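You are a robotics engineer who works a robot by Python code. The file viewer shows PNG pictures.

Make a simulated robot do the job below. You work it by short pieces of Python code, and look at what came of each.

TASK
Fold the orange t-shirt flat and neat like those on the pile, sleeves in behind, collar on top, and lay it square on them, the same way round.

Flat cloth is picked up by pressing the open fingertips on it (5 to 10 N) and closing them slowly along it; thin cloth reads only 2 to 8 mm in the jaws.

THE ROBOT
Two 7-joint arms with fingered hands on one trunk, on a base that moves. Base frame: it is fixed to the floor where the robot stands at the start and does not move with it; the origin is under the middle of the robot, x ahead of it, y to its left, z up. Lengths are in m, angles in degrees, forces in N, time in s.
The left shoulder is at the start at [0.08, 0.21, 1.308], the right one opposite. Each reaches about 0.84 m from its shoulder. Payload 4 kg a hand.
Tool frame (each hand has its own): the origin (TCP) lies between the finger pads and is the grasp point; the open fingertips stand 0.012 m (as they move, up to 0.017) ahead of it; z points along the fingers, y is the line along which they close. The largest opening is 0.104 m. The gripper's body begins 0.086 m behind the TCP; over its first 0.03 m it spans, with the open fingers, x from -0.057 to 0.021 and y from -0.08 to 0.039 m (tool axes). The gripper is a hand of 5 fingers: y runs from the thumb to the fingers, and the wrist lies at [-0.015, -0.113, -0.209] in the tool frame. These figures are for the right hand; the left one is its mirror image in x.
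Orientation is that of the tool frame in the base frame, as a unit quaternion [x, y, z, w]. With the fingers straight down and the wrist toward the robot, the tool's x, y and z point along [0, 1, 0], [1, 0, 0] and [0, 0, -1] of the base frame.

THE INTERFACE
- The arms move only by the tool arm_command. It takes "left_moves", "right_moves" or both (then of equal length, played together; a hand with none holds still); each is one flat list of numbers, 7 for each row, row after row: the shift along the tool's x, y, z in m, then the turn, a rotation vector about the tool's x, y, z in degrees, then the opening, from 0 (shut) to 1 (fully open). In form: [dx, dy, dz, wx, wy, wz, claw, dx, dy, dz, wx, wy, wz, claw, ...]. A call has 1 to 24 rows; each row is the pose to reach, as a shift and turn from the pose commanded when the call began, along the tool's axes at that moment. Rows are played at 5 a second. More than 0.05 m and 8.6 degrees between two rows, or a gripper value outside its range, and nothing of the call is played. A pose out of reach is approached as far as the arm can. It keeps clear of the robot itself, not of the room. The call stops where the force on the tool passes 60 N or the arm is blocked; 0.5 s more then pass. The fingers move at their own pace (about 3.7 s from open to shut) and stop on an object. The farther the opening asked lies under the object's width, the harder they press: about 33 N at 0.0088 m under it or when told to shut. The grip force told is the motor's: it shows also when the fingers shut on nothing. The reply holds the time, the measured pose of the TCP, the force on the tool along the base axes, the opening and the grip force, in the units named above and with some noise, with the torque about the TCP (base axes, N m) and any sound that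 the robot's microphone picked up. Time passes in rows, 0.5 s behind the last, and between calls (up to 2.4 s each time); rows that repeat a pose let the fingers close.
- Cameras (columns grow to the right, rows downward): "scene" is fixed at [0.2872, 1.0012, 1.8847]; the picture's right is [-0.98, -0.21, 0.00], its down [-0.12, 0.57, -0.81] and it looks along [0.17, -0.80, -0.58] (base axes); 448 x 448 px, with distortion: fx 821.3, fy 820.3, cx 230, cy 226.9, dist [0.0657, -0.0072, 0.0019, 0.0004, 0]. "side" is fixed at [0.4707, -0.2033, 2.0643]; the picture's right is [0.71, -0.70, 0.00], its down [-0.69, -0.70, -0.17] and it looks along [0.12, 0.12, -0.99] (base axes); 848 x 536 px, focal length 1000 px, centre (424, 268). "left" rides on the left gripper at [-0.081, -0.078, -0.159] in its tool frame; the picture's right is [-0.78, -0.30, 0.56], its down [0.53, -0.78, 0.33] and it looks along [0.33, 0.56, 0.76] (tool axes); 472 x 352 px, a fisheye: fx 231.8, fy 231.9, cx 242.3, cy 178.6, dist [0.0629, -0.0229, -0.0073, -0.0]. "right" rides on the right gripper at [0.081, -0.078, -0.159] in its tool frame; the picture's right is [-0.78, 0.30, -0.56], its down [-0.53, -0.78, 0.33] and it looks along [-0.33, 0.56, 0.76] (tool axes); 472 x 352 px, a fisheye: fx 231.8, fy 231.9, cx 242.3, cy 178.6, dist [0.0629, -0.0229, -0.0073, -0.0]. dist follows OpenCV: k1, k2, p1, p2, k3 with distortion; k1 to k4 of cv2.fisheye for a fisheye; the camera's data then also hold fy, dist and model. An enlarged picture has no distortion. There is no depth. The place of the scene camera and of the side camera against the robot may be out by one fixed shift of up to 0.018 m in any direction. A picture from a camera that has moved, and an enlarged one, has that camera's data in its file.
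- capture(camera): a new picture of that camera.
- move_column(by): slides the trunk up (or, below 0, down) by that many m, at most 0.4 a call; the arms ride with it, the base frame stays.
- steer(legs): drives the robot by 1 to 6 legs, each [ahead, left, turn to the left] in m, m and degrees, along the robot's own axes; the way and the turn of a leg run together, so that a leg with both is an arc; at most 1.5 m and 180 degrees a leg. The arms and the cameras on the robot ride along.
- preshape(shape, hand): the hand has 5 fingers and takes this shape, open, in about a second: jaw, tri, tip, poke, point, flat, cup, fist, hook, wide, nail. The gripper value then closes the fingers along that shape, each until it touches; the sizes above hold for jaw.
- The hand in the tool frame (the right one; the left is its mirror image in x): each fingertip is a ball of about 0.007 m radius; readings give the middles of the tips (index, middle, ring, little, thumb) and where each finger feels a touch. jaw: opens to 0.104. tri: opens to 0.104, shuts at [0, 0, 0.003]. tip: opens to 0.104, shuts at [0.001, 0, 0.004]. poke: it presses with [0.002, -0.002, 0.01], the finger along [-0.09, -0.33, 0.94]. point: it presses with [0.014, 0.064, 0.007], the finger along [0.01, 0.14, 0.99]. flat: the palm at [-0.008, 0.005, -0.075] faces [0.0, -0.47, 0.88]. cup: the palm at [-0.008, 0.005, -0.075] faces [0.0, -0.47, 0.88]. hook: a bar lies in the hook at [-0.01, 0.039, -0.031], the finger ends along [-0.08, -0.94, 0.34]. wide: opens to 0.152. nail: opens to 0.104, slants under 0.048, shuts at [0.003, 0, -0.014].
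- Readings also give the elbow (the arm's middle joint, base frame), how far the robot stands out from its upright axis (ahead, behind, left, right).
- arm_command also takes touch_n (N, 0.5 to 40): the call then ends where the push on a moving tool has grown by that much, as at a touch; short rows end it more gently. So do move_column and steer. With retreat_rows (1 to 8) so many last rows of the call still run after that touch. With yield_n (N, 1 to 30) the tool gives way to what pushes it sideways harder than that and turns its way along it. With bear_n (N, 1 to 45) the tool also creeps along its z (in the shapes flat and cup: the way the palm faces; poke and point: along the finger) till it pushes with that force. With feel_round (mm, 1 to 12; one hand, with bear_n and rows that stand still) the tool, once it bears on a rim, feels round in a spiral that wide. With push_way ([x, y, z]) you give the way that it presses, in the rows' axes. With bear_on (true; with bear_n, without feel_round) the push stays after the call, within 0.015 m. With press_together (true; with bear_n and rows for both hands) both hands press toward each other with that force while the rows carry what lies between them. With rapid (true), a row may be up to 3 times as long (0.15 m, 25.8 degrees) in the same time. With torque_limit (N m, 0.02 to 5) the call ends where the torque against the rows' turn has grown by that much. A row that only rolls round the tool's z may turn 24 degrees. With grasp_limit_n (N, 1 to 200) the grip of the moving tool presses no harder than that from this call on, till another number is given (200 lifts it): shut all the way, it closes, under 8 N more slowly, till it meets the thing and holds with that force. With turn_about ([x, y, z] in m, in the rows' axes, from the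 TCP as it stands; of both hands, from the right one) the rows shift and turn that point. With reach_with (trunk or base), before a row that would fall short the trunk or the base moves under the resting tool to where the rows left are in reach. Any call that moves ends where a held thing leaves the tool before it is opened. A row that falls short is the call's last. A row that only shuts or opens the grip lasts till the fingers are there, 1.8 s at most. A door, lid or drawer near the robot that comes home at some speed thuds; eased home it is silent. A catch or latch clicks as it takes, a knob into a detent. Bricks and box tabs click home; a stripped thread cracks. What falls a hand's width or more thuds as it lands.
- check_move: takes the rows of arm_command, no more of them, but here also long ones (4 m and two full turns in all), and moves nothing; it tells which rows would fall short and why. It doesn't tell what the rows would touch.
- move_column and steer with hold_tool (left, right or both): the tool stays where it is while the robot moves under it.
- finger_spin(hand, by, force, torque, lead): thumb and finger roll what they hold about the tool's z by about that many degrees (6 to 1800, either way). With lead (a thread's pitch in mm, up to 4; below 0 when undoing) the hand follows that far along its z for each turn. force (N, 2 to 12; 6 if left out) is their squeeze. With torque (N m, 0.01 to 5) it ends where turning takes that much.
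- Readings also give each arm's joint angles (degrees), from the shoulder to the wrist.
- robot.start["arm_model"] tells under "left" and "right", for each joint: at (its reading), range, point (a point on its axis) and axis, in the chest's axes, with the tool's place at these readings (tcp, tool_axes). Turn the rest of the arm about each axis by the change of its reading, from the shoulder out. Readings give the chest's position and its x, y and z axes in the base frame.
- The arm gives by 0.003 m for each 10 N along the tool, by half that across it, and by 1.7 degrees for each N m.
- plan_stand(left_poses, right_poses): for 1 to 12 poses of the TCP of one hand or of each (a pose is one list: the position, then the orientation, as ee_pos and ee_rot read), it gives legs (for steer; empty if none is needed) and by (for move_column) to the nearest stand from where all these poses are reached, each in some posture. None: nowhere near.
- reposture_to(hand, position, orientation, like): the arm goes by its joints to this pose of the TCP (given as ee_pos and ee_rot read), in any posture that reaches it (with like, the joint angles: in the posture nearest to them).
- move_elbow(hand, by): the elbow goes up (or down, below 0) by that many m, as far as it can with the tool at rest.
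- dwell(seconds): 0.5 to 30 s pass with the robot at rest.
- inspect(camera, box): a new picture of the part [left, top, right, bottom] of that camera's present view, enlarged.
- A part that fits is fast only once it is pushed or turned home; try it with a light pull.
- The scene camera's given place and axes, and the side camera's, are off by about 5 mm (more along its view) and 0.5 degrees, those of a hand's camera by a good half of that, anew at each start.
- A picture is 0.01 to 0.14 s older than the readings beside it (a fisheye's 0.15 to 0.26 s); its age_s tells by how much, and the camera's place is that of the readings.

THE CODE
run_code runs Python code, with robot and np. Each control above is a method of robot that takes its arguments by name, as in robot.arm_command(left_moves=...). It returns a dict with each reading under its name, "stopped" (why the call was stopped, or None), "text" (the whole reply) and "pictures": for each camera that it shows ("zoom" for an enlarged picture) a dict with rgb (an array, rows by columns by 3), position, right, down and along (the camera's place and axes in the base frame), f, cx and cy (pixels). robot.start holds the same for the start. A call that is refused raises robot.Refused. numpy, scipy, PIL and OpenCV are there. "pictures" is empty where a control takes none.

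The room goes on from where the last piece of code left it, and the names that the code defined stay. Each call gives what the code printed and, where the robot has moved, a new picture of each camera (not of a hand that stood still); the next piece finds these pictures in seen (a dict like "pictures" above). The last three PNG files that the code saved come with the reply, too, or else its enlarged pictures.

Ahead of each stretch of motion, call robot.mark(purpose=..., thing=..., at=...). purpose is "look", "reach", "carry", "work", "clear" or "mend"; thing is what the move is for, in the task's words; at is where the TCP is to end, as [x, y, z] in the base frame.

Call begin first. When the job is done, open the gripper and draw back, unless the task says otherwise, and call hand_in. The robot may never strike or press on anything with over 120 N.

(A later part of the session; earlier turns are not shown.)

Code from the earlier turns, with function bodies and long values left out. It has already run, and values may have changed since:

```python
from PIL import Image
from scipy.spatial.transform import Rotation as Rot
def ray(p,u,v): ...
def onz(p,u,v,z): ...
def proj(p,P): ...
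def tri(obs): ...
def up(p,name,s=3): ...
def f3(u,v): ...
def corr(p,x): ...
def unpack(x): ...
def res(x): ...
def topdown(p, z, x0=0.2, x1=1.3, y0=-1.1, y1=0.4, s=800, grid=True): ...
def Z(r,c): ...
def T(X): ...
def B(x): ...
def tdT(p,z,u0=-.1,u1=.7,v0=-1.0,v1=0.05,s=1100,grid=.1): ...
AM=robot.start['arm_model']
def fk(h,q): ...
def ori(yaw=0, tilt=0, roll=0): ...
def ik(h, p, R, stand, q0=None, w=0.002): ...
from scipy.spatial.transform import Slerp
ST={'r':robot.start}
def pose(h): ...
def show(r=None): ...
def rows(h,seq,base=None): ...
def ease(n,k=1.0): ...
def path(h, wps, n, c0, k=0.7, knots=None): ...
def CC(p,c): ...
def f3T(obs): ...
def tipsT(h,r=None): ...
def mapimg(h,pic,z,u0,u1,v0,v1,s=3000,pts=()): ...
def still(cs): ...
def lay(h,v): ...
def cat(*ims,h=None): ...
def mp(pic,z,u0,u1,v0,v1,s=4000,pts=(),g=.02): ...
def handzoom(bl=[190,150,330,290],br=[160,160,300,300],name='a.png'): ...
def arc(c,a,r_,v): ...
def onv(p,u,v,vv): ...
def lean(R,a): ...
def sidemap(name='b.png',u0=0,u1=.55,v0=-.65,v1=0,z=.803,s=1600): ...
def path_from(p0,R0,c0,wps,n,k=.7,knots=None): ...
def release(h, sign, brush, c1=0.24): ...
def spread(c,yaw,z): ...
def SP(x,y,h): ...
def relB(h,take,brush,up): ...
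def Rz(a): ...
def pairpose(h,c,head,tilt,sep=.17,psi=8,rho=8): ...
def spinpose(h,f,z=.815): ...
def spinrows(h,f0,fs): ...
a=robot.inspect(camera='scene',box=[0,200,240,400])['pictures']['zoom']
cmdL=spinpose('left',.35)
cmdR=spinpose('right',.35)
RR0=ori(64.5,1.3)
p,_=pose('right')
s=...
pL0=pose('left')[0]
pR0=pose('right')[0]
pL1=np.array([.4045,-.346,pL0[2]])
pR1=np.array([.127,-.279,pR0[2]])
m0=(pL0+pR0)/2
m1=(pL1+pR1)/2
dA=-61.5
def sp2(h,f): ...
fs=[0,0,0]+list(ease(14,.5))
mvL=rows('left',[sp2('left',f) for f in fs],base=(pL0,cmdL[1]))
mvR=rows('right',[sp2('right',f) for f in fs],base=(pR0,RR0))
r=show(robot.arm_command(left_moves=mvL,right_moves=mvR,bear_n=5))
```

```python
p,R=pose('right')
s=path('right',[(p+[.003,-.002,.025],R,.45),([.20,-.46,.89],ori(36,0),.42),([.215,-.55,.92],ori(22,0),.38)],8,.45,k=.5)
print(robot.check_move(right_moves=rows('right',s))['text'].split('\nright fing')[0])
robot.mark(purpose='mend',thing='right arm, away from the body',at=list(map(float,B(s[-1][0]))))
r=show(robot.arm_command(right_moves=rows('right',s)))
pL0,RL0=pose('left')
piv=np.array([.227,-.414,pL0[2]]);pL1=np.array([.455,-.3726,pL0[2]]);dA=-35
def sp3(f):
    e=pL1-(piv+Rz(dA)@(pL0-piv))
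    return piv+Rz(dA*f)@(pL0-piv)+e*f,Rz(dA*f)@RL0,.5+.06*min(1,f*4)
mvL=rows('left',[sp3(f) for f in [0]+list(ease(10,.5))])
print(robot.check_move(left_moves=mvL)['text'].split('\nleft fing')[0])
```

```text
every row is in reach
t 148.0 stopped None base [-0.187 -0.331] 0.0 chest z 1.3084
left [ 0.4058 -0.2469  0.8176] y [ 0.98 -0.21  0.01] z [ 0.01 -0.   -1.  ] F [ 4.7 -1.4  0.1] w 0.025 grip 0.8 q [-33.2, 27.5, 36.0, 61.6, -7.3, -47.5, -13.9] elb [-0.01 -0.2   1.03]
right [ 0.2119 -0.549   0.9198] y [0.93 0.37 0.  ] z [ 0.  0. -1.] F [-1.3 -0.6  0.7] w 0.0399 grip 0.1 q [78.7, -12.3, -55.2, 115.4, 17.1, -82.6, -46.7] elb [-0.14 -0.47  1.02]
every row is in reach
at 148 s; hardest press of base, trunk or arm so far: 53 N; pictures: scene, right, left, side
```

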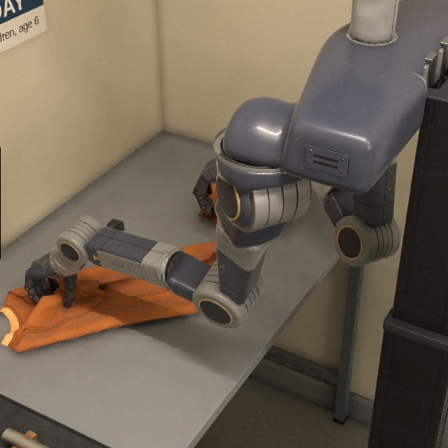

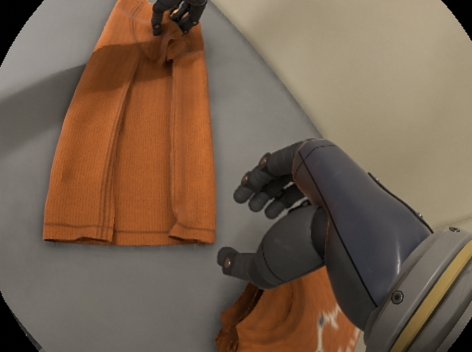

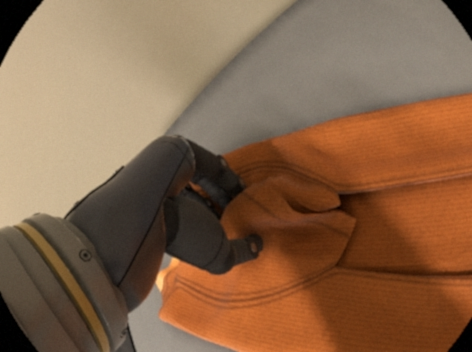

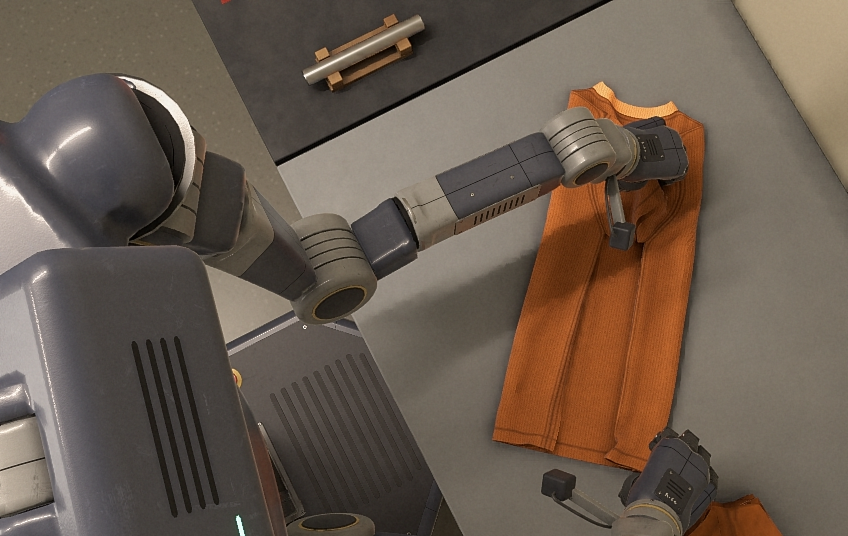

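```python
import inspect as _i
print(np.round(np.array(mvL).reshape(-1,7),4))
print(ST['r']['text'])
```

```text
[[ 0.00000e+00  0.00000e+00  0.00000e+00  0.00000e+00  0.00000e+00
   0.00000e+00  5.00000e-01]
 [-5.30000e-03  6.80000e-03  1.00000e-04 -1.90000e-03 -3.22000e-02
   2.23980e+00  5.15400e-01]
 [-1.32000e-02  1.57000e-02  2.00000e-04 -4.50000e-03 -7.66000e-02
   5.31940e+00  5.36500e-01]
 [-2.33000e-02  2.59000e-02  4.00000e-04 -7.60000e-03 -1.30000e-01
   9.02910e+00  5.60000e-01]
 [-3.55000e-02  3.64000e-02  5.00000e-04 -1.11000e-02 -1.89500e-01
   1.31586e+01  5.60000e-01]
 [-4.92000e-02  4.64000e-02  6.00000e-04 -1.48000e-02 -2.52000e-01
   1.74982e+01  5.60000e-01]
 [-6.37000e-02  5.53000e-02  7.00000e-04 -1.84000e-02 -3.14500e-01
   2.18377e+01  5.60000e-01]
 [-7.83000e-02  6.26000e-02  8.00000e-04 -2.19000e-02 -3.73900e-01
   2.59673e+01  5.60000e-01]
 [-9.20000e-02  6.83000e-02  9.00000e-04 -2.50000e-02 -4.27300e-01
   2.96769e+01  5.60000e-01]
 [-1.03600e-01  7.24000e-02  1.00000e-03 -2.76000e-02 -4.71700e-01
   3.27566e+01  5.60000e-01]
 [-1.12300e-01  7.49000e-02  1.00000e-03 -2.95000e-02 -5.03900e-01
   3.49964e+01  5.60000e-01]]
time: 148.0
left_ee_pos: [0.8989, -0.1517, 0.8176]
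left_ee_rot: [0.863, 0.505, 0.004, 0.006]
left_wrist_force: [4.1, -2.7, 0.1]
left_ft_torque: [0.24, 0.71, -0.02]
left_gripper_width: 0.025
left_finger_force: 0.8
left_shape: jaw
left_fingertips: [[-0.0065, 0.0176, 0.0031], [0.0113, 0.0189, 0.0041], [0.0279, 0.0126, 0.0004], [0.0435, 0.0154, -0.0117], [-0.0005, -0.0219, 0.0029]]
left_joint angles: [-33.2, 27.5, 36.0, 61.6, -7.3, -47.5, -13.9]
left_elbow: [0.517, 0.012, 1.035]
right_ee_pos: [0.6251, -0.3839, 0.9198]
right_ee_rot: [0.677, 0.736, 0.002, 0.001]
right_wrist_force: [-1.4, -0.2, 0.7]
right_ft_torque: [-0.03, 0.03, -0.05]
right_gripper_width: 0.0399
right_finger_force: 0.1
right_shape: jaw
right_fingertips: [[0.0066, 0.0263, 0.0042], [-0.0112, 0.0266, 0.0043], [-0.0273, 0.0286, 0.001], [-0.0434, 0.0298, -0.012], [0.0004, -0.0272, 0.0027]]
right_joint angles: [78.7, -12.3, -55.2, 115.4, 17.1, -82.6, -46.7]
right_elbow: [0.314, -0.209, 1.018]
right joints allow a turn about the tool's z of: [120.0, -210.0]
the right forearm leant on something, up to 54 N
trunk travel left (down, up): [-0.683, 0.157]
robot x, y, heading: [0.3076, -0.0586, -17.0]
stands out: [0.65, 0.27, 0.3, 0.33]
chest position: [0.3107, -0.0626, 1.3084]
chest axes: [[0.9554, -0.2952, -0.0019], [0.2952, 0.9554, 0.0003], [0.0017, -0.0008, 1.0]]
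hardest press of base, trunk or arm so far: 53 N
stops so far: 1
at 148 s; hardest press of base, trunk or arm so far: 53 N; pictures: none, as the robot has not moved
```

```python
sidemap('b.png',0,.66,-.98,0.02,.803,1200)
sc=robot.capture(camera='scene')['pictures']['scene']
Image.fromarray(sc['rgb']).resize((896,896),Image.LANCZOS).save('c.png')
l=robot.capture(camera='left')['pictures']['left']
Image.fromarray(l['rgb']).resize((944,704),Image.LANCZOS).save('a.png')
print(piv,dA,pL0,pL1)
```

```text
[ 0.227  -0.414   0.8176] -35 [ 0.40583015 -0.24693671  0.8176    ] [ 0.455  -0.3726  0.8176]
at 148 s; hardest press of base, trunk or arm so far: 53 N; pictures: b.png, c.png, a.png
```

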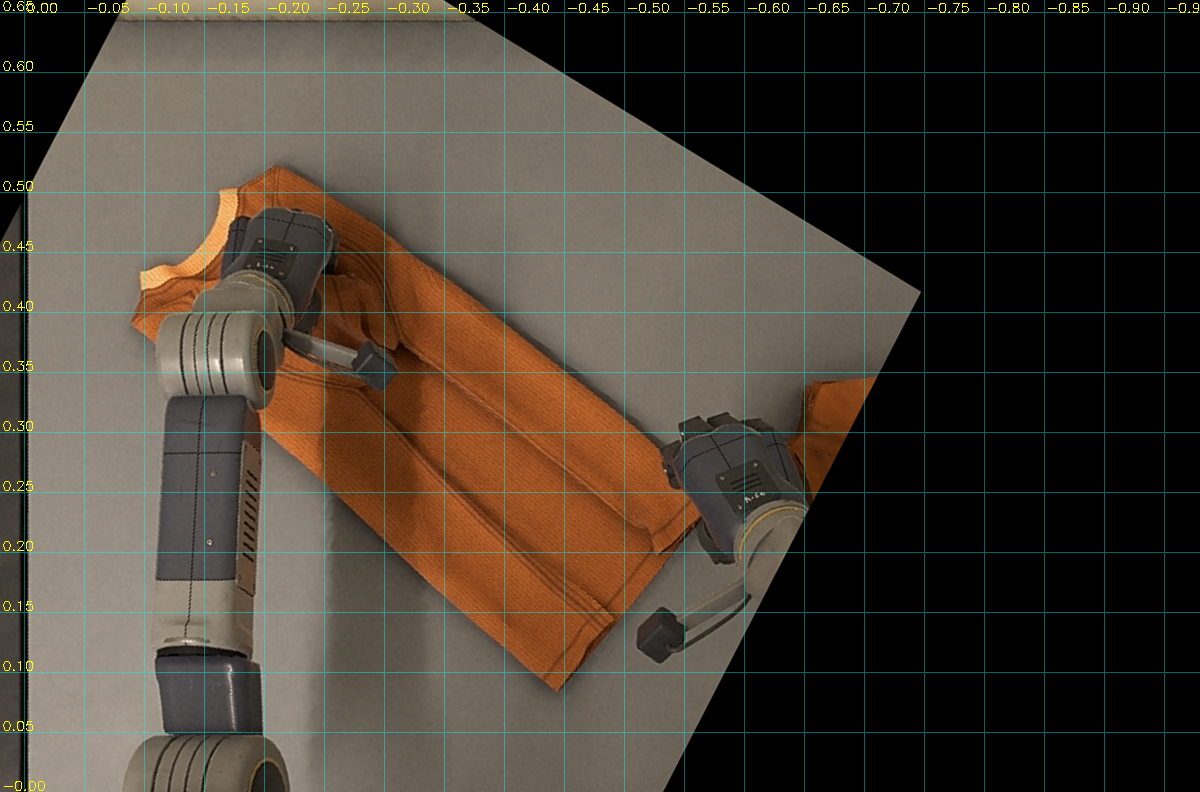

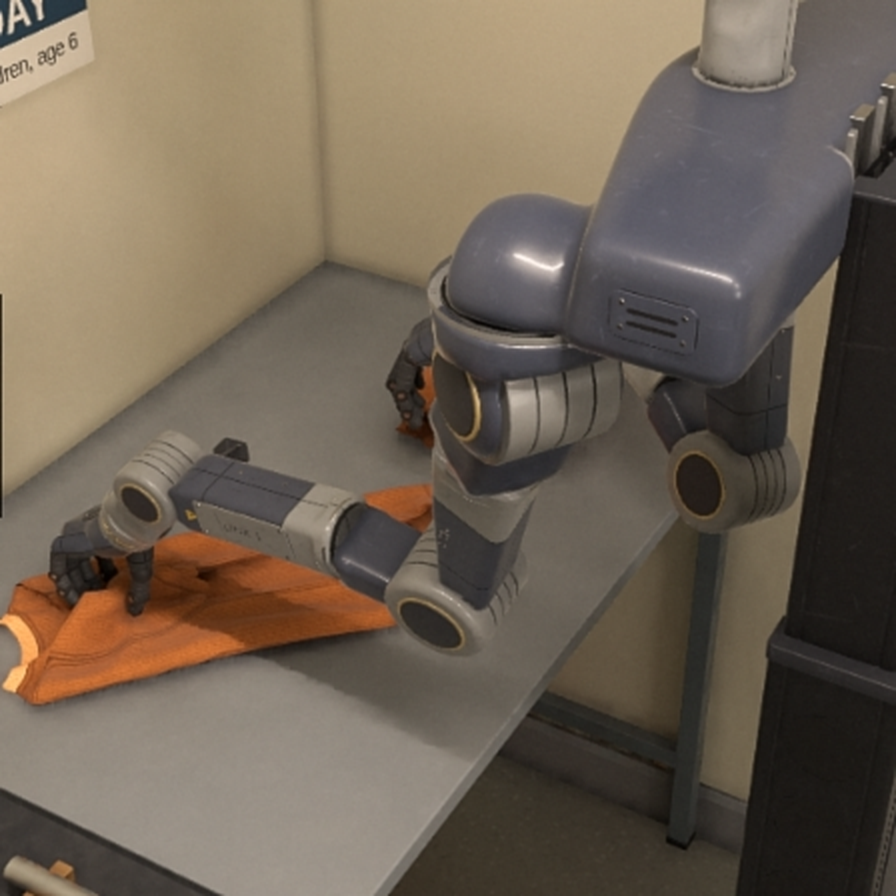

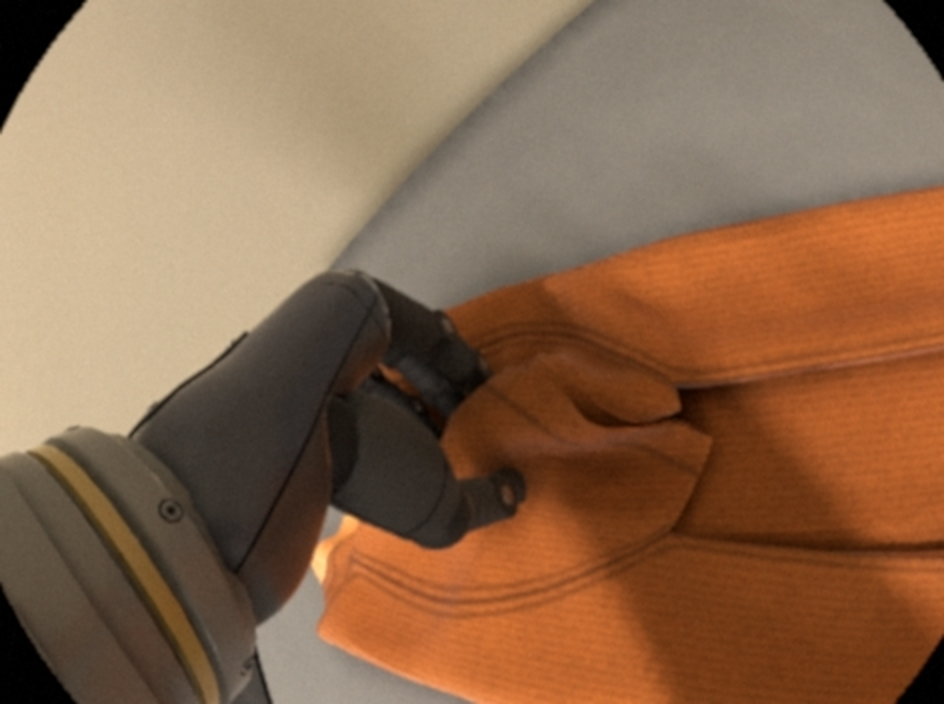

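```python
M=np.array(mvL).reshape(-1,7).copy()
M[:,6]=[.30,.355,.41,.465,.52,.55,.56,.56,.56,.56,.56]
mv=[float(x) for x in M.ravel()]
robot.mark(purpose='work',thing='orange t-shirt (turn the folded strip)',at=list(map(float,B(pL1))))
r=show(robot.arm_command(left_moves=mv,bear_n=5))
sidemap('b.png',0,.66,-.75,0.02,.803,1400)
```

```text
t 151.2 stopped None base [-0.187 -0.331] 0.0 chest z 1.3084
left [ 0.4575 -0.3726  0.8149] y [ 0.68 -0.73  0.02] z [ 0.01 -0.01 -1.  ] F [3.6 1.4 5.1] w 0.0347 grip 2.6 q [-21.4, 53.5, 27.2, 16.6, 8.8, -39.7, -53.3] elb [ 0.11 -0.22  1.12]
right [ 0.2113 -0.549   0.9201] y [0.93 0.37 0.  ] z [ 0.  0. -1.] F [ 0.6  0.6 -0.9] w 0.0399 grip 0.0 q [78.7, -12.4, -55.2, 115.5, 17.0, -82.7, -46.8] elb [-0.14 -0.47  1.02]
at 151 s; hardest press of base, trunk or arm so far: 53 N; pictures: scene, left, side, b.png
```

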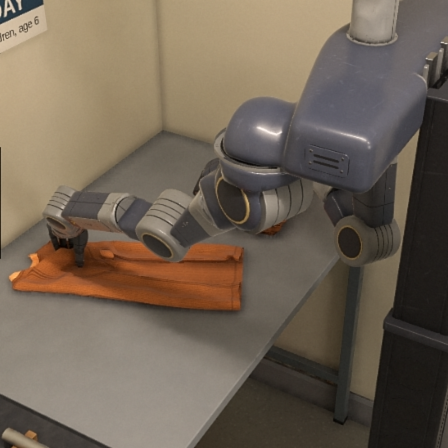

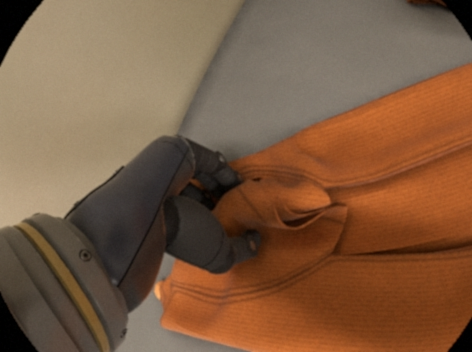

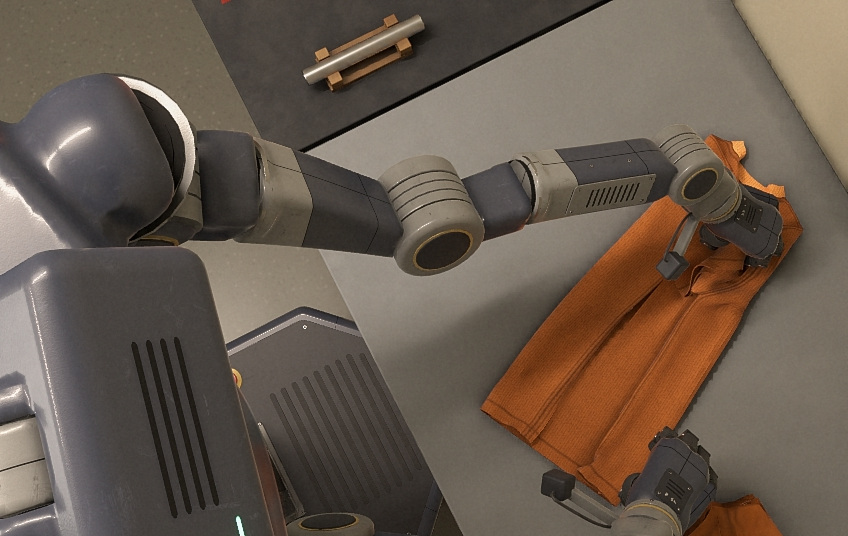

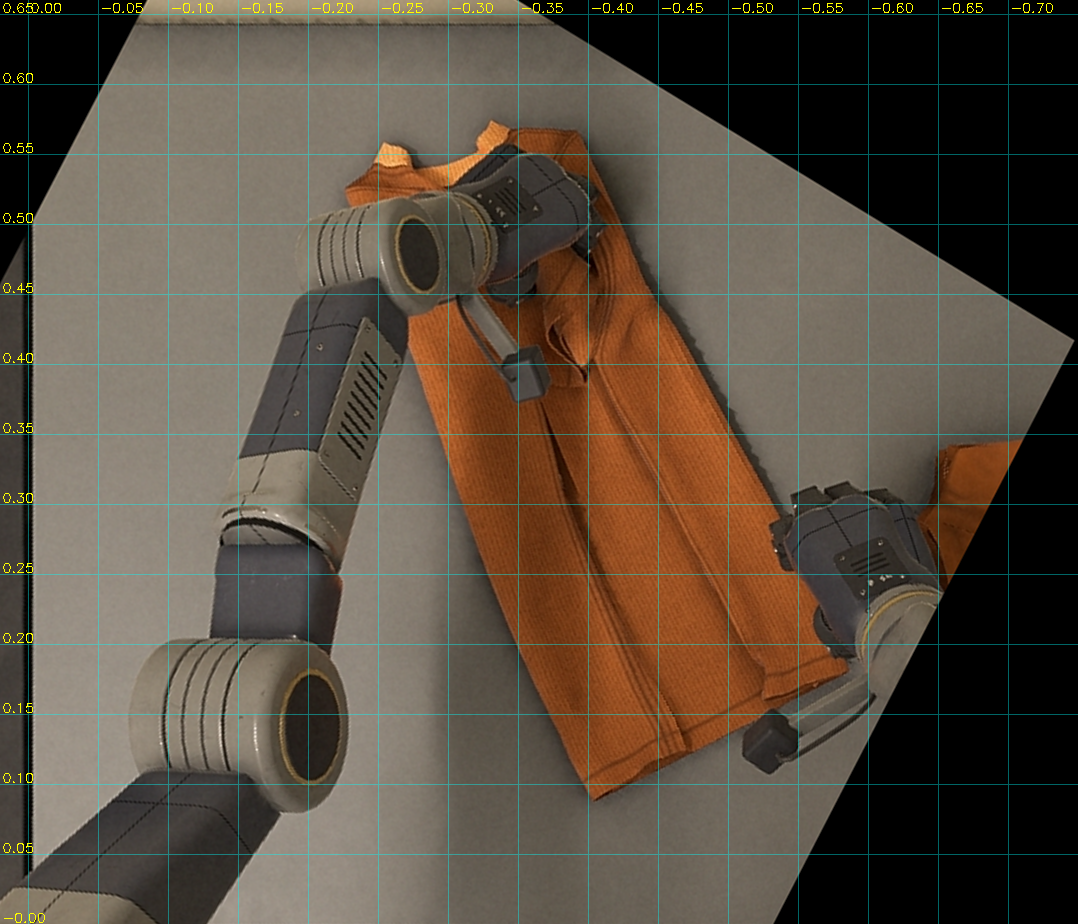

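```python
print(ST['r']['text'][:900]);print(tipsT('left').round(3))
a=robot.inspect(camera='left',box=[130,90,400,350])['pictures']['zoom']
Image.fromarray(a['rgb']).resize((900,867),Image.LANCZOS).save('a.png')
b=robot.inspect(camera='scene',box=[0,190,150,340])['pictures']['zoom']
Image.fromarray(b['rgb']).resize((900,900),Image.LANCZOS).save('c.png')
c=robot.inspect(camera='side',box=[630,110,840,340])['pictures']['zoom']
Image.fromarray(c['rgb']).save('b.png')
```

```text
time: 151.2
left_ee_pos: [0.9116, -0.287, 0.8149]
left_ee_rot: [0.975, 0.224, 0.003, 0.009]
left_wrist_force: [3.9, 0.3, 5.1]
left_ft_torque: [0.03, 0.58, -0.24]
left_gripper_width: 0.0347
left_finger_force: 2.6
left_shape: jaw
left_fingertips: [[-0.0063, 0.0216, 0.0033], [0.0112, 0.025, 0.0027], [0.0282, 0.0209, 0.0005], [0.0419, 0.0231, -0.0115], [0.0001, -0.0183, 0.0013]]
left_joint angles: [-21.4, 53.5, 27.2, 16.6, 8.8, -39.7, -53.3]
left_elbow: [0.621, -0.035, 1.116]
right_ee_pos: [0.6246, -0.3837, 0.9201]
right_ee_rot: [0.677, 0.736, 0.002, 0.001]
right_wrist_force: [0.7, 0.4, -0.9]
right_ft_torque: [-0.08, 0.17, -0.08]
right_gripper_width: 0.0399
right_finger_force: 0.0
right_shape: jaw
right_fingertips: [[0.0066, 0.0263, 0.0042], [-0.0112, 0.0266, 0.0043], [-0.0273, 0.0286, 0.001], [-0.0434, 0.0298, -0.012], [0.0004, -0.0272, 0.0027]]
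right_joint angles: [78.7, -12.4, -55.2, 115.
[[ 0.468 -0.393  0.812]
 [ 0.483 -0.383  0.813]
 [ 0.492 -0.369  0.815]
 [ 0.504 -0.361  0.827]
 [ 0.445 -0.359  0.813]]
at 151 s; hardest press of base, trunk or arm so far: 53 N; pictures: a.png, c.png, b.png
```

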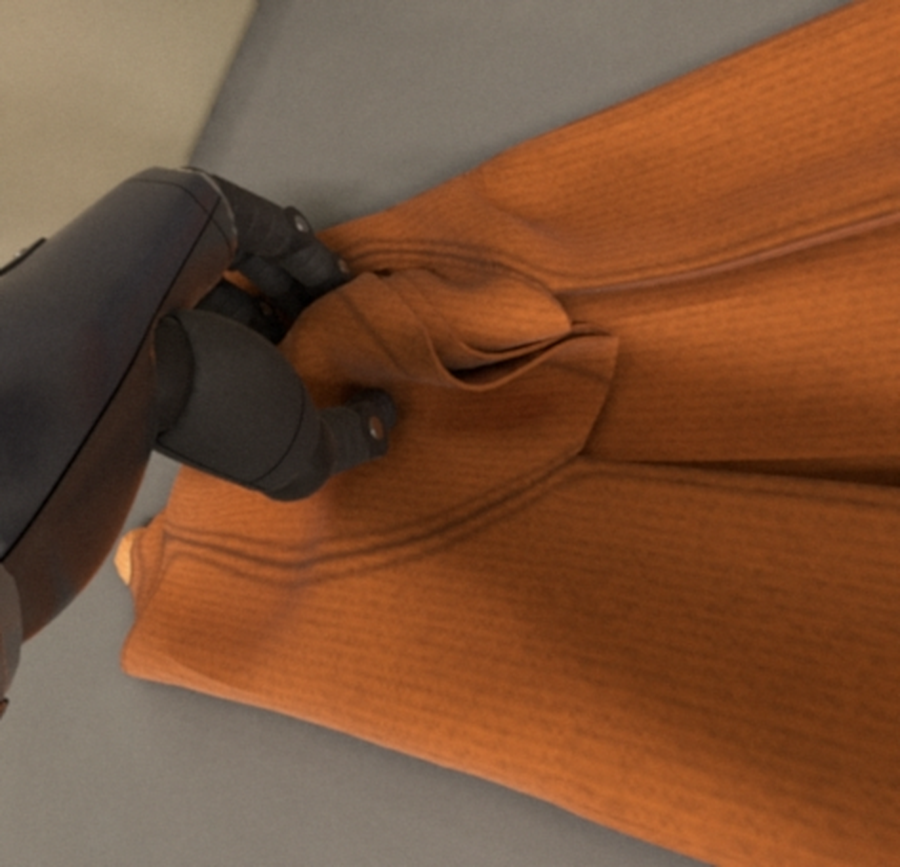

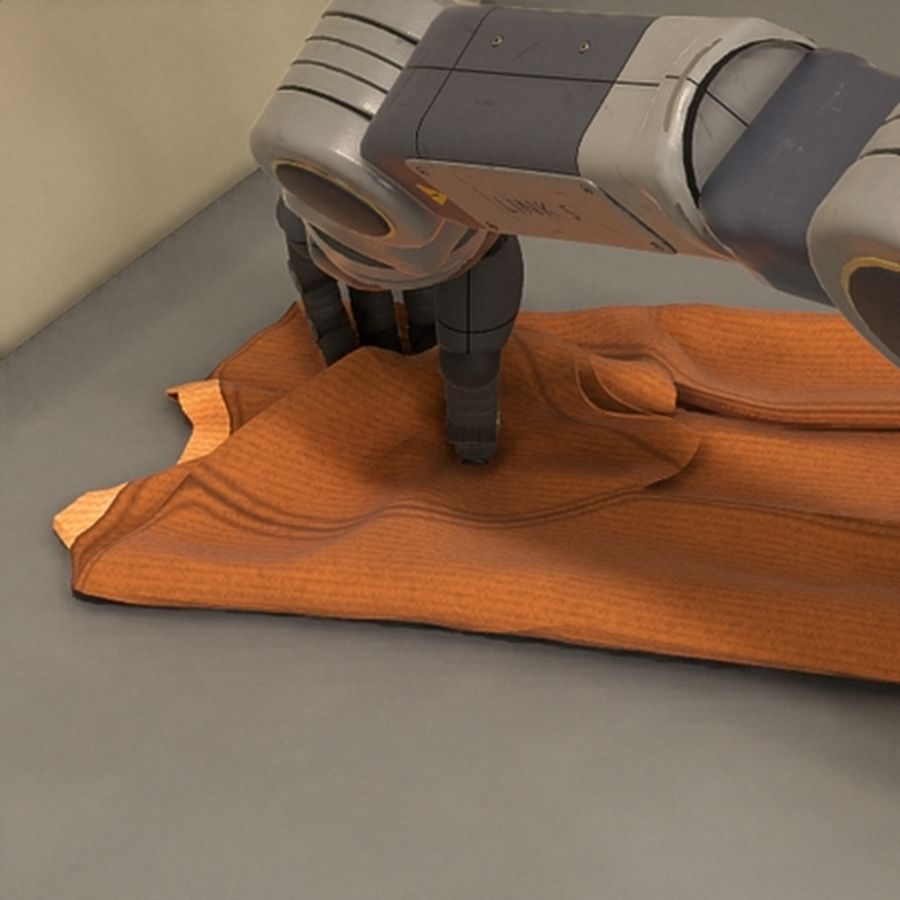

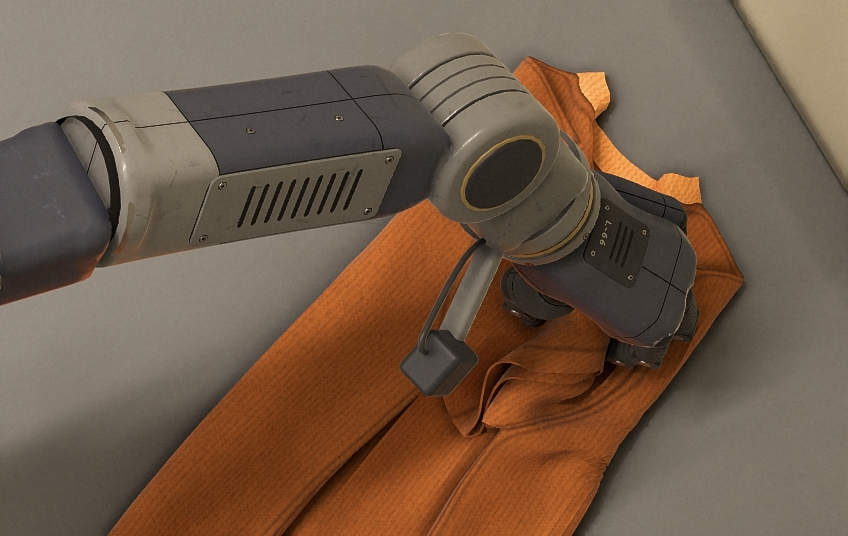

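```python
p,R=pose('left')
mv=[]
for dz in (.001,.002,.0027,.0033,.0038,.0042): mv+=[0,0,-dz,0,0,0,.64]
robot.mark(purpose='work',thing='orange t-shirt (spread the gathered shoulders)',at=list(map(float,B(p+[0,0,.004]))))
r=show(robot.arm_command(left_moves=mv))
print(tipsT('left').round(3))
b=robot.inspect(camera='scene',box=[0,190,150,340])['pictures']['zoom']
Image.fromarray(b['rgb']).resize((900,900),Image.LANCZOS).save('c.png')
sidemap('b.png',0.3,.62,-.55,-.15,.803,2500)
```

```text
t 154.5 stopped None base [-0.187 -0.331] 0.0 chest z 1.3084
left [ 0.4558 -0.3727  0.8167] y [ 0.68 -0.73  0.02] z [ 0.01 -0.01 -1.  ] F [2.9 0.1 2. ] w 0.0438 grip 1.0 q [-21.9, 52.9, 27.0, 18.2, 8.7, -40.9, -52.7] elb [ 0.1  -0.22  1.11]
right [ 0.2115 -0.5491  0.9201] y [0.93 0.37 0.  ] z [ 0.  0. -1.] F [ 0.7  0.5 -0.9] w 0.0399 grip 0.0 q [78.7, -12.4, -55.2, 115.5, 17.0, -82.7, -46.8] elb [-0.14 -0.47  1.02]
[[ 0.471 -0.399  0.813]
 [ 0.483 -0.386  0.813]
 [ 0.492 -0.371  0.818]
 [ 0.504 -0.362  0.829]
 [ 0.436 -0.35   0.813]]
at 155 s; hardest press of base, trunk or arm so far: 53 N; pictures: scene, left, side, c.png, b.png
```

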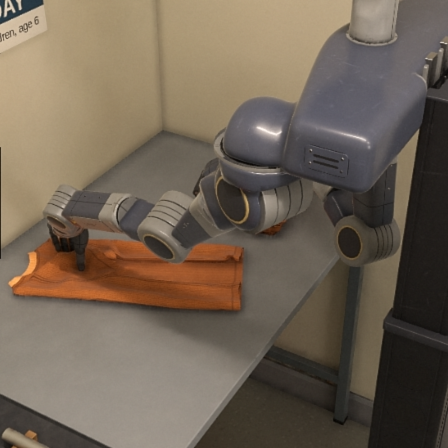

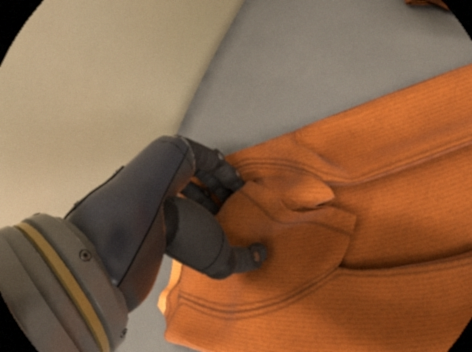

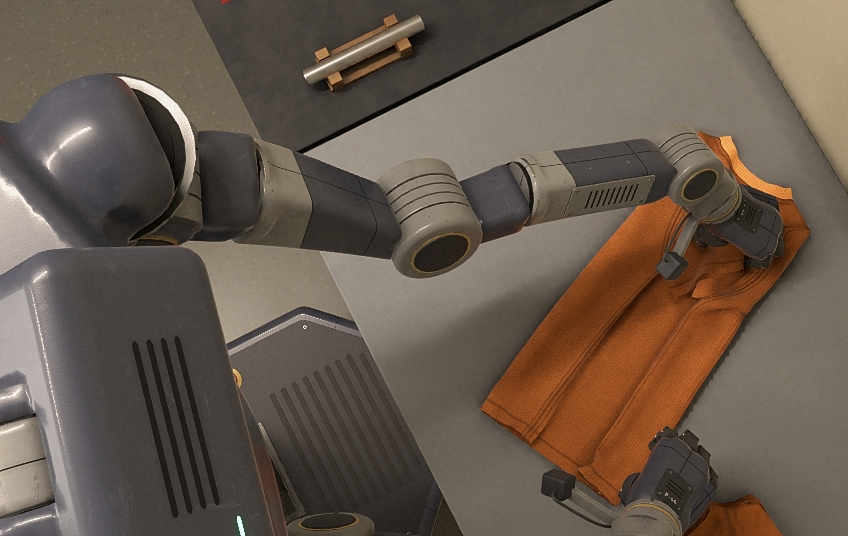

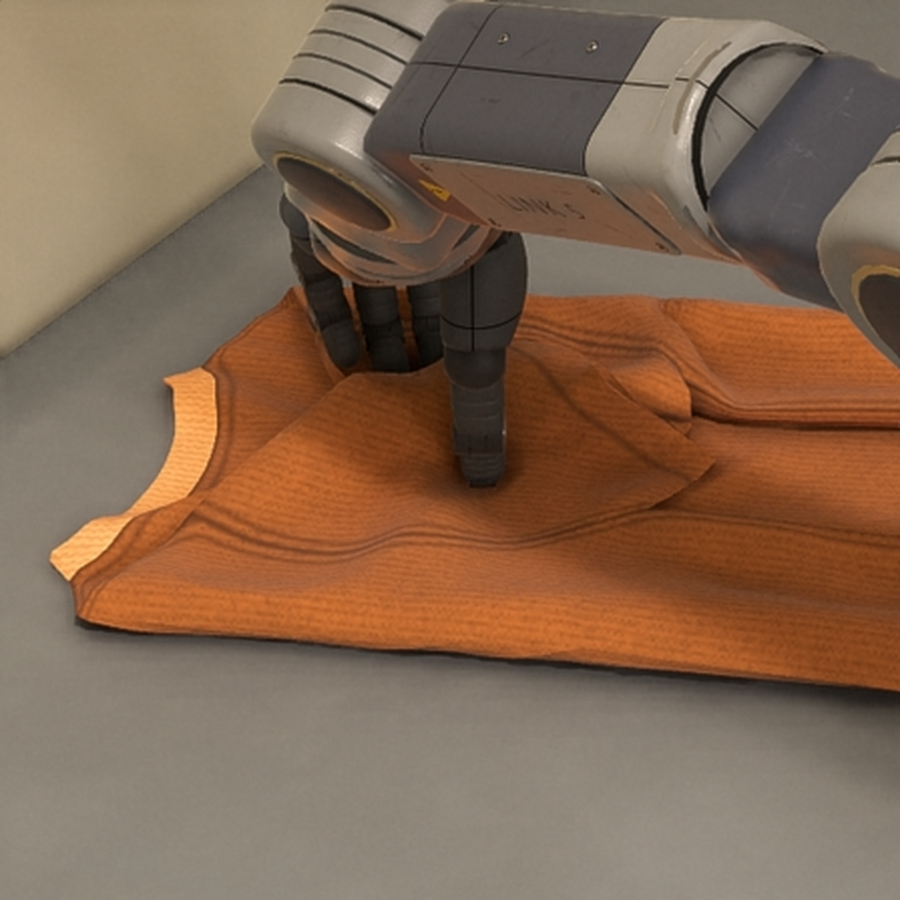

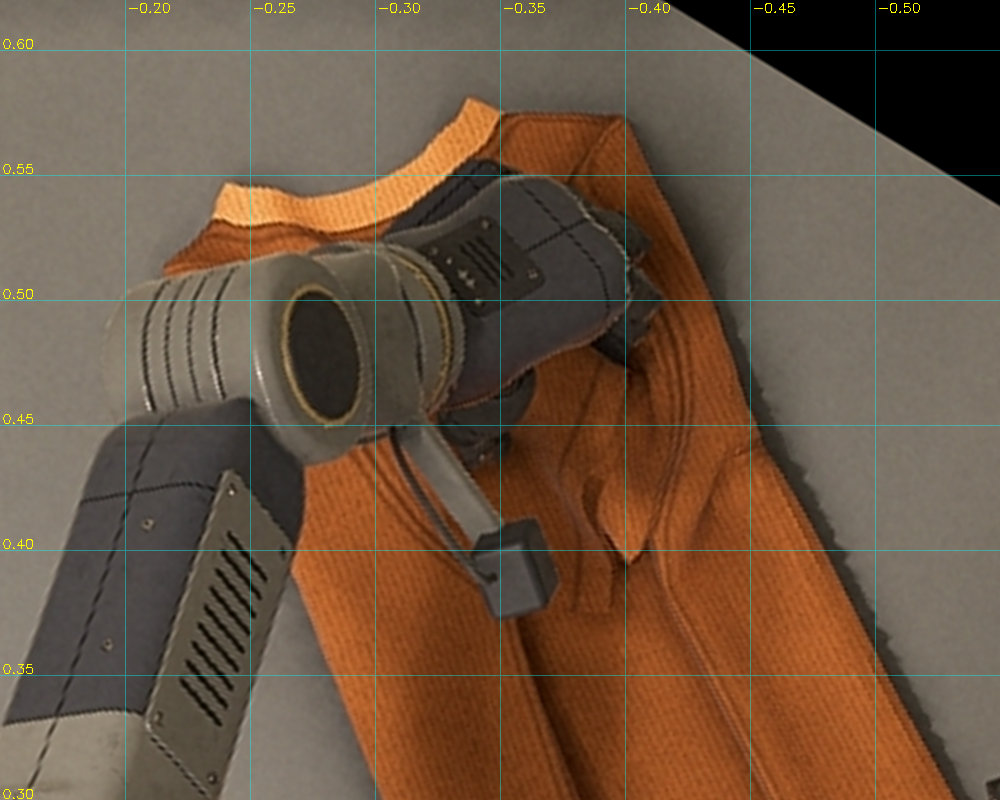

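```python
print(np.array(AM['left']['range']).tolist(),np.array(AM['right']['range']).tolist())
hemc=np.array([.136,-.4945,0]);HD=25
ax=Rz(HD)@np.array([1,0,0.]);lat=Rz(HD)@np.array([0,1,0.])
def tst(c,head,tilt,stand,**k):
    for h in('left','right'):
        p,R=pairpose(h,c,head,tilt,**k)
        q0=[-10,30,20,90,0,-60,0] if h=='left' else [10,-30,-20,90,0,-60,0]
        q,e,el=ik(h,p,R,stand,q0)
        wr=p+R@np.array([-.015 if h=='right' else .015,-.113,-.209])
        wl=Rz(-stand[2])@(wr-[stand[0],stand[1],0])
        print(' ',h,p.round(3),'q',q.round(0),'e',round(e,3),'elb',np.round(el,2),'wrist(robot)',wl.round(2))
S0=(-.28,-.45,10,1.308);S1=(-.135,-.37,10,1.308)
for nm,x,z,t,st in[('start',.014,.813,0,S0),('mid',.12,.92,15,S0),('peak',.23,1.03,30,S0),('peak',.23,1.03,30,S1),('peak',.23,1.03,15,S1),('down',.33,.93,10,S1),('end',.44,.82,0,S1)]:
    print(nm,t);tst(hemc+ax*x+[0,0,z],HD,t,st)
```

```text
[[-107.0, 107.0], [-66.0, 124.0], [-147.0, 147.0], [2.0, 147.0], [-164.0, 164.0], [-115.0, 115.0], [-172.0, 172.0]] [[-107.0, 107.0], [-66.0, 124.0], [-147.0, 147.0], [2.0, 147.0], [-164.0, 164.0], [-115.0, 115.0], [-172.0, 172.0]]
start 0
  left [ 0.113 -0.412  0.813] q [-40.   2.  -8.  86. -28. -62.  65.] e 0.0 elb [-0.25 -0.22  1.01] wrist(robot) [ 0.28 -0.    1.02]
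  right [ 0.185 -0.566  0.813] q [ 22.   0.  -8.  88.  30. -64. -42.] e 0.0 elb [-0.19 -0.64  1.01] wrist(robot) [ 0.35 -0.28  1.02]
mid 15
  left [ 0.209 -0.367  0.92 ] q [-38.  10.   0.  92. -34. -62.  51.] e 0.0 elb [-0.21 -0.24  1.01] wrist(robot) [0.33 0.01 1.09]
  right [ 0.281 -0.521  0.92 ] q [ 20.  12. -12.  90.  36. -60. -35.] e 0.0 elb [-0.12 -0.65  1.01] wrist(robot) [ 0.41 -0.26  1.09]
peak 30
  left [ 0.309 -0.32   1.03 ] q [-34.  23.   7.  89. -37. -54.  38.] e 0.0 elb [-0.15 -0.27  1.02] wrist(robot) [0.4  0.03 1.15]
  right [ 0.38  -0.474  1.03 ] q [ 15.  28. -13.  82.  40. -51. -31.] e 0.0 elb [-0.04 -0.66  1.04] wrist(robot) [ 0.47 -0.25  1.15]
peak 30
  left [ 0.309 -0.32   1.03 ] q [-45.   8. -10. 107. -53. -75.  57.] e 0.0 elb [-0.07 -0.16  1.01] wrist(robot) [ 0.24 -0.02  1.15]
  right [ 0.38  -0.474  1.03 ] q [ 26.   2.  -5. 113.  48. -67. -43.] e 0.0 elb [-0.03 -0.56  1.01] wrist(robot) [ 0.32 -0.3   1.15]
peak 15
  left [ 0.309 -0.32   1.03 ] q [-45.  16.  -3. 108. -36. -86.  46.] e 0.0 elb [-0.04 -0.18  1.01] wrist(robot) [ 0.28 -0.01  1.2 ]
  right [ 0.38  -0.474  1.03 ] q [ 24.  14.  -9. 111.  36. -83. -27.] e 0.0 elb [ 0.03 -0.58  1.01] wrist(robot) [ 0.35 -0.29  1.2 ]
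down 10
  left [ 0.399 -0.278  0.93 ] q [-37.  20.   7.  85. -26. -63.  41.] e 0.0 elb [-0.02 -0.19  1.02] wrist(robot) [0.39 0.02 1.11]
  right [ 0.471 -0.432  0.93 ] q [ 17.  24. -13.  79.  33. -64. -29.] e 0.0 elb [ 0.08 -0.58  1.03] wrist(robot) [ 0.47 -0.26  1.11]
end 0
  left [ 0.499 -0.232  0.82 ] q [-24.  41.  14.  37. -20. -41.  31.] e 0.0 elb [ 0.08 -0.2   1.07] wrist(robot) [0.53 0.06 1.02]
  right [ 0.571 -0.386  0.82 ] q [  1.  59.   5.   5.  31. -37. -46.] e 0.008 elb [ 0.22 -0.52  1.14] wrist(robot) [ 0.61 -0.22  1.02]
at 155 s; hardest press of base, trunk or arm so far: 53 N; pictures: none, as the robot has not moved
```

```python
def standnow():
    r=ST['r'];b=T([*r['robot x, y, heading'][:2],0]);return (b[0],b[1],r['robot x, y, heading'][2]+17,r['chest position'][2])
def leg_to(S):
    s=standnow();d=Rz(-s[2])@np.array([S[0]-s[0],S[1]-s[1],0]);t=S[2]-s[2]
    k=np.sinc(np.radians(t)/2/np.pi);a=Rz(-t/2)@d/k
    return [round(float(a[0]),4),round(float(a[1]),4),round(float(t),2)]
def pre(p,R,S):
    s=standnow();Q=Rz(s[2]-S[2]);return Q@(np.array(p)-[S[0],S[1],0])+[s[0],s[1],0],Q@R
S0=(-.32,-.47,10,1.308)
tg={h:pre(*pairpose(h,hemc+ax*.012+[0,0,.875],27,0),S0) for h in('left','right')}
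pL,RL=pose('left')
sL=path('left',[(pL+[0,0,.03],RL,.64),(pL+[-.06,.005,.065],Slerp([0,1],Rot.from_matrix([RL,tg['left'][1]]))(.3).as_matrix(),.55),(*tg['left'],.36)],14,.64,k=.6,knots=[0,.2,.45,1])
sR=path('right',[(*tg['right'],.36)],14,.38,k=1)
mL,mR=rows('left',sL),rows('right',sR)
c=robot.check_move(left_moves=mL,right_moves=mR);print(c['text'])
print(tg['left'][0],tg['right'][0],leg_to(S0))
print(np.round(np.diff(np.array(mL).reshape(-1,7),axis=0),3))
```

```text
every row is in reach
left fingertips at the last pose, as now bent (base frame): [[0.741, -0.213, 0.87], [0.743, -0.196, 0.868], [0.741, -0.178, 0.869], [0.745, -0.162, 0.879], [0.684, -0.199, 0.87]]
right fingertips at the last pose, as now bent (base frame): [[0.74, -0.363, 0.872], [0.743, -0.379, 0.87], [0.746, -0.395, 0.871], [0.751, -0.412, 0.881], [0.687, -0.376, 0.872]]
[ 0.24470482 -0.34970375  0.875     ] [ 0.29440801 -0.51227556  0.875     ] [-0.145, -0.1272, 10.0]
[[ 0.000e+00  0.000e+00 -8.000e-03  0.000e+00  0.000e+00  0.000e+00
   0.000e+00]
 [ 0.000e+00  0.000e+00 -1.000e-02  0.000e+00  0.000e+00  0.000e+00
   0.000e+00]
 [-1.000e-03 -1.000e-03 -1.200e-02 -1.220e-01 -2.750e-01 -2.241e+00
  -1.200e-02]
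 [-1.200e-02 -1.300e-02 -1.600e-02 -3.090e-01 -7.000e-01 -5.701e+00
  -3.000e-02]
 [-1.900e-02 -2.100e-02 -1.300e-02 -3.290e-01 -7.440e-01 -6.055e+00
  -3.200e-02]
 [-1.700e-02 -1.900e-02 -2.000e-03 -3.490e-01 -7.900e-01 -6.437e+00
  -3.300e-02]
 [-1.600e-02 -1.800e-02 -0.000e+00 -3.590e-01 -8.120e-01 -6.610e+00
  -3.200e-02]
 [-1.600e-02 -1.800e-02  0.000e+00 -3.490e-01 -7.890e-01 -6.422e+00
  -3.100e-02]
 [-1.500e-02 -1.800e-02  0.000e+00 -3.280e-01 -7.430e-01 -6.047e+00
  -2.900e-02]
 [-1.400e-02 -1.700e-02  1.000e-03 -2.980e-01 -6.730e-01 -5.484e+00
  -2.600e-02]
 [-1.200e-02 -1.500e-02  1.000e-03 -2.570e-01 -5.810e-01 -4.733e+00
  -2.300e-02]
 [-1.000e-02 -1.200e-02  1.000e-03 -2.060e-01 -4.660e-01 -3.795e+00
  -1.800e-02]
 [-7.000e-03 -9.000e-03  1.000e-03 -1.450e-01 -3.280e-01 -2.669e+00
  -1.300e-02]]
at 155 s; hardest press of base, trunk or arm so far: 53 N; pictures: scene, side
```

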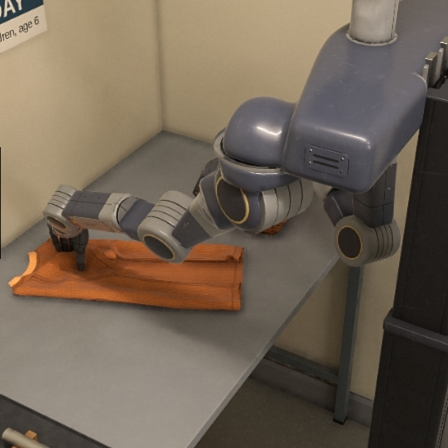

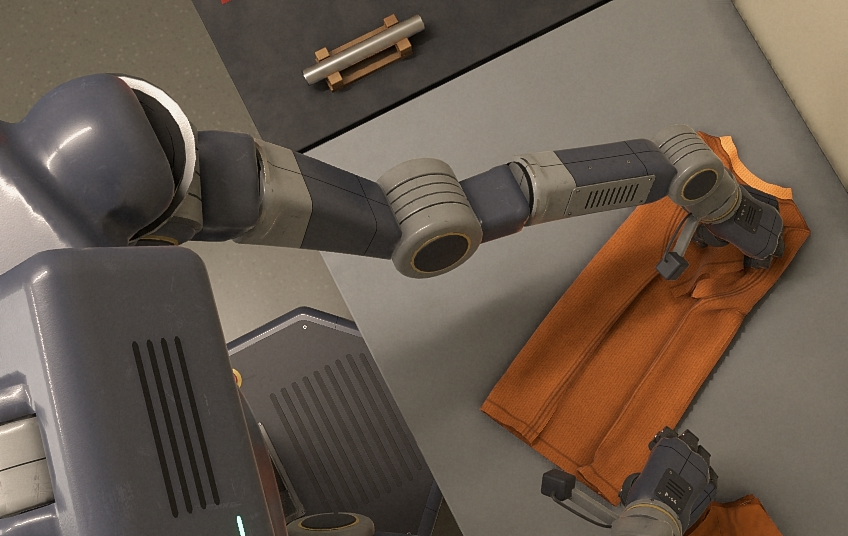

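```python
camL=np.array([-.081,-.078,-.159]);camR=np.array([.081,-.078,-.159])
def camgap(sL,sR): return np.round([np.linalg.norm(a[0]+a[1]@camL-b[0]-b[1]@camR) for a,b in zip(sL,sR)],3)
g=camgap(sL,sR);print(g)
assert g.min()>.06
robot.mark(purpose='reach',thing='hem of the orange t-shirt',at=list(map(float,B(pairpose('left',hemc+[0,0,.875],27,0)[0]))))
r=show(robot.arm_command(left_moves=mL,right_moves=mR))
if not r['stopped']:
    r=show(robot.steer(legs=[leg_to(S0)]))
sidemap('b.png',0,.66,-.75,0.02,.803,1400)
```

```text
[0.285 0.279 0.271 0.257 0.228 0.192 0.162 0.135 0.111 0.093 0.081 0.076
 0.075 0.077]
t 157.8 stopped None base [-0.187 -0.331] 0.0 chest z 1.3081
left [ 0.2444 -0.3488  0.8734] y [0.99 0.16 0.01] z [ 0.03 -0.14 -0.99] F [ 3.8 -1.9 -1.6] w 0.0391 grip 0.1 q [-65.9, 6.3, 27.1, 94.1, -26.6, -69.4, 52.9] elb [-0.11 -0.14  1.01]
right [ 0.2945 -0.5119  0.8748] y [0.91 0.42 0.  ] z [-0.06  0.12 -0.99] F [-0.7  0.8 -0.8] w 0.0385 grip 0.0 q [63.0, 17.3, -66.0, 91.3, 35.8, -65.8, -21.0] elb [-0.09 -0.62  1.02]
t 160.0 stopped None base [-0.323 -0.475] 9.2 chest z 1.3081
left [ 0.1058 -0.4157  0.8736] y [0.95 0.32 0.01] z [ 0.05 -0.13 -0.99] F [ 4.6 -0.2 -1.9] w 0.0391 grip 0.0 q [-65.9, 6.4, 27.0, 94.1, -26.5, -69.6, 52.6] elb [-0.27 -0.27  1.01]
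right [ 0.1829 -0.5675  0.8747] y [0.82 0.57 0.  ] z [-0.08  0.12 -0.99] F [-1.3  1.  -2.1] w 0.0385 grip 0.1 q [63.0, 17.4, -65.8, 91.0, 36.4, -65.8, -21.2] elb [-0.17 -0.74  1.02]
at 160 s; hardest press of base, trunk or arm so far: 53 N; pictures: scene, right, left, side, b.png
```

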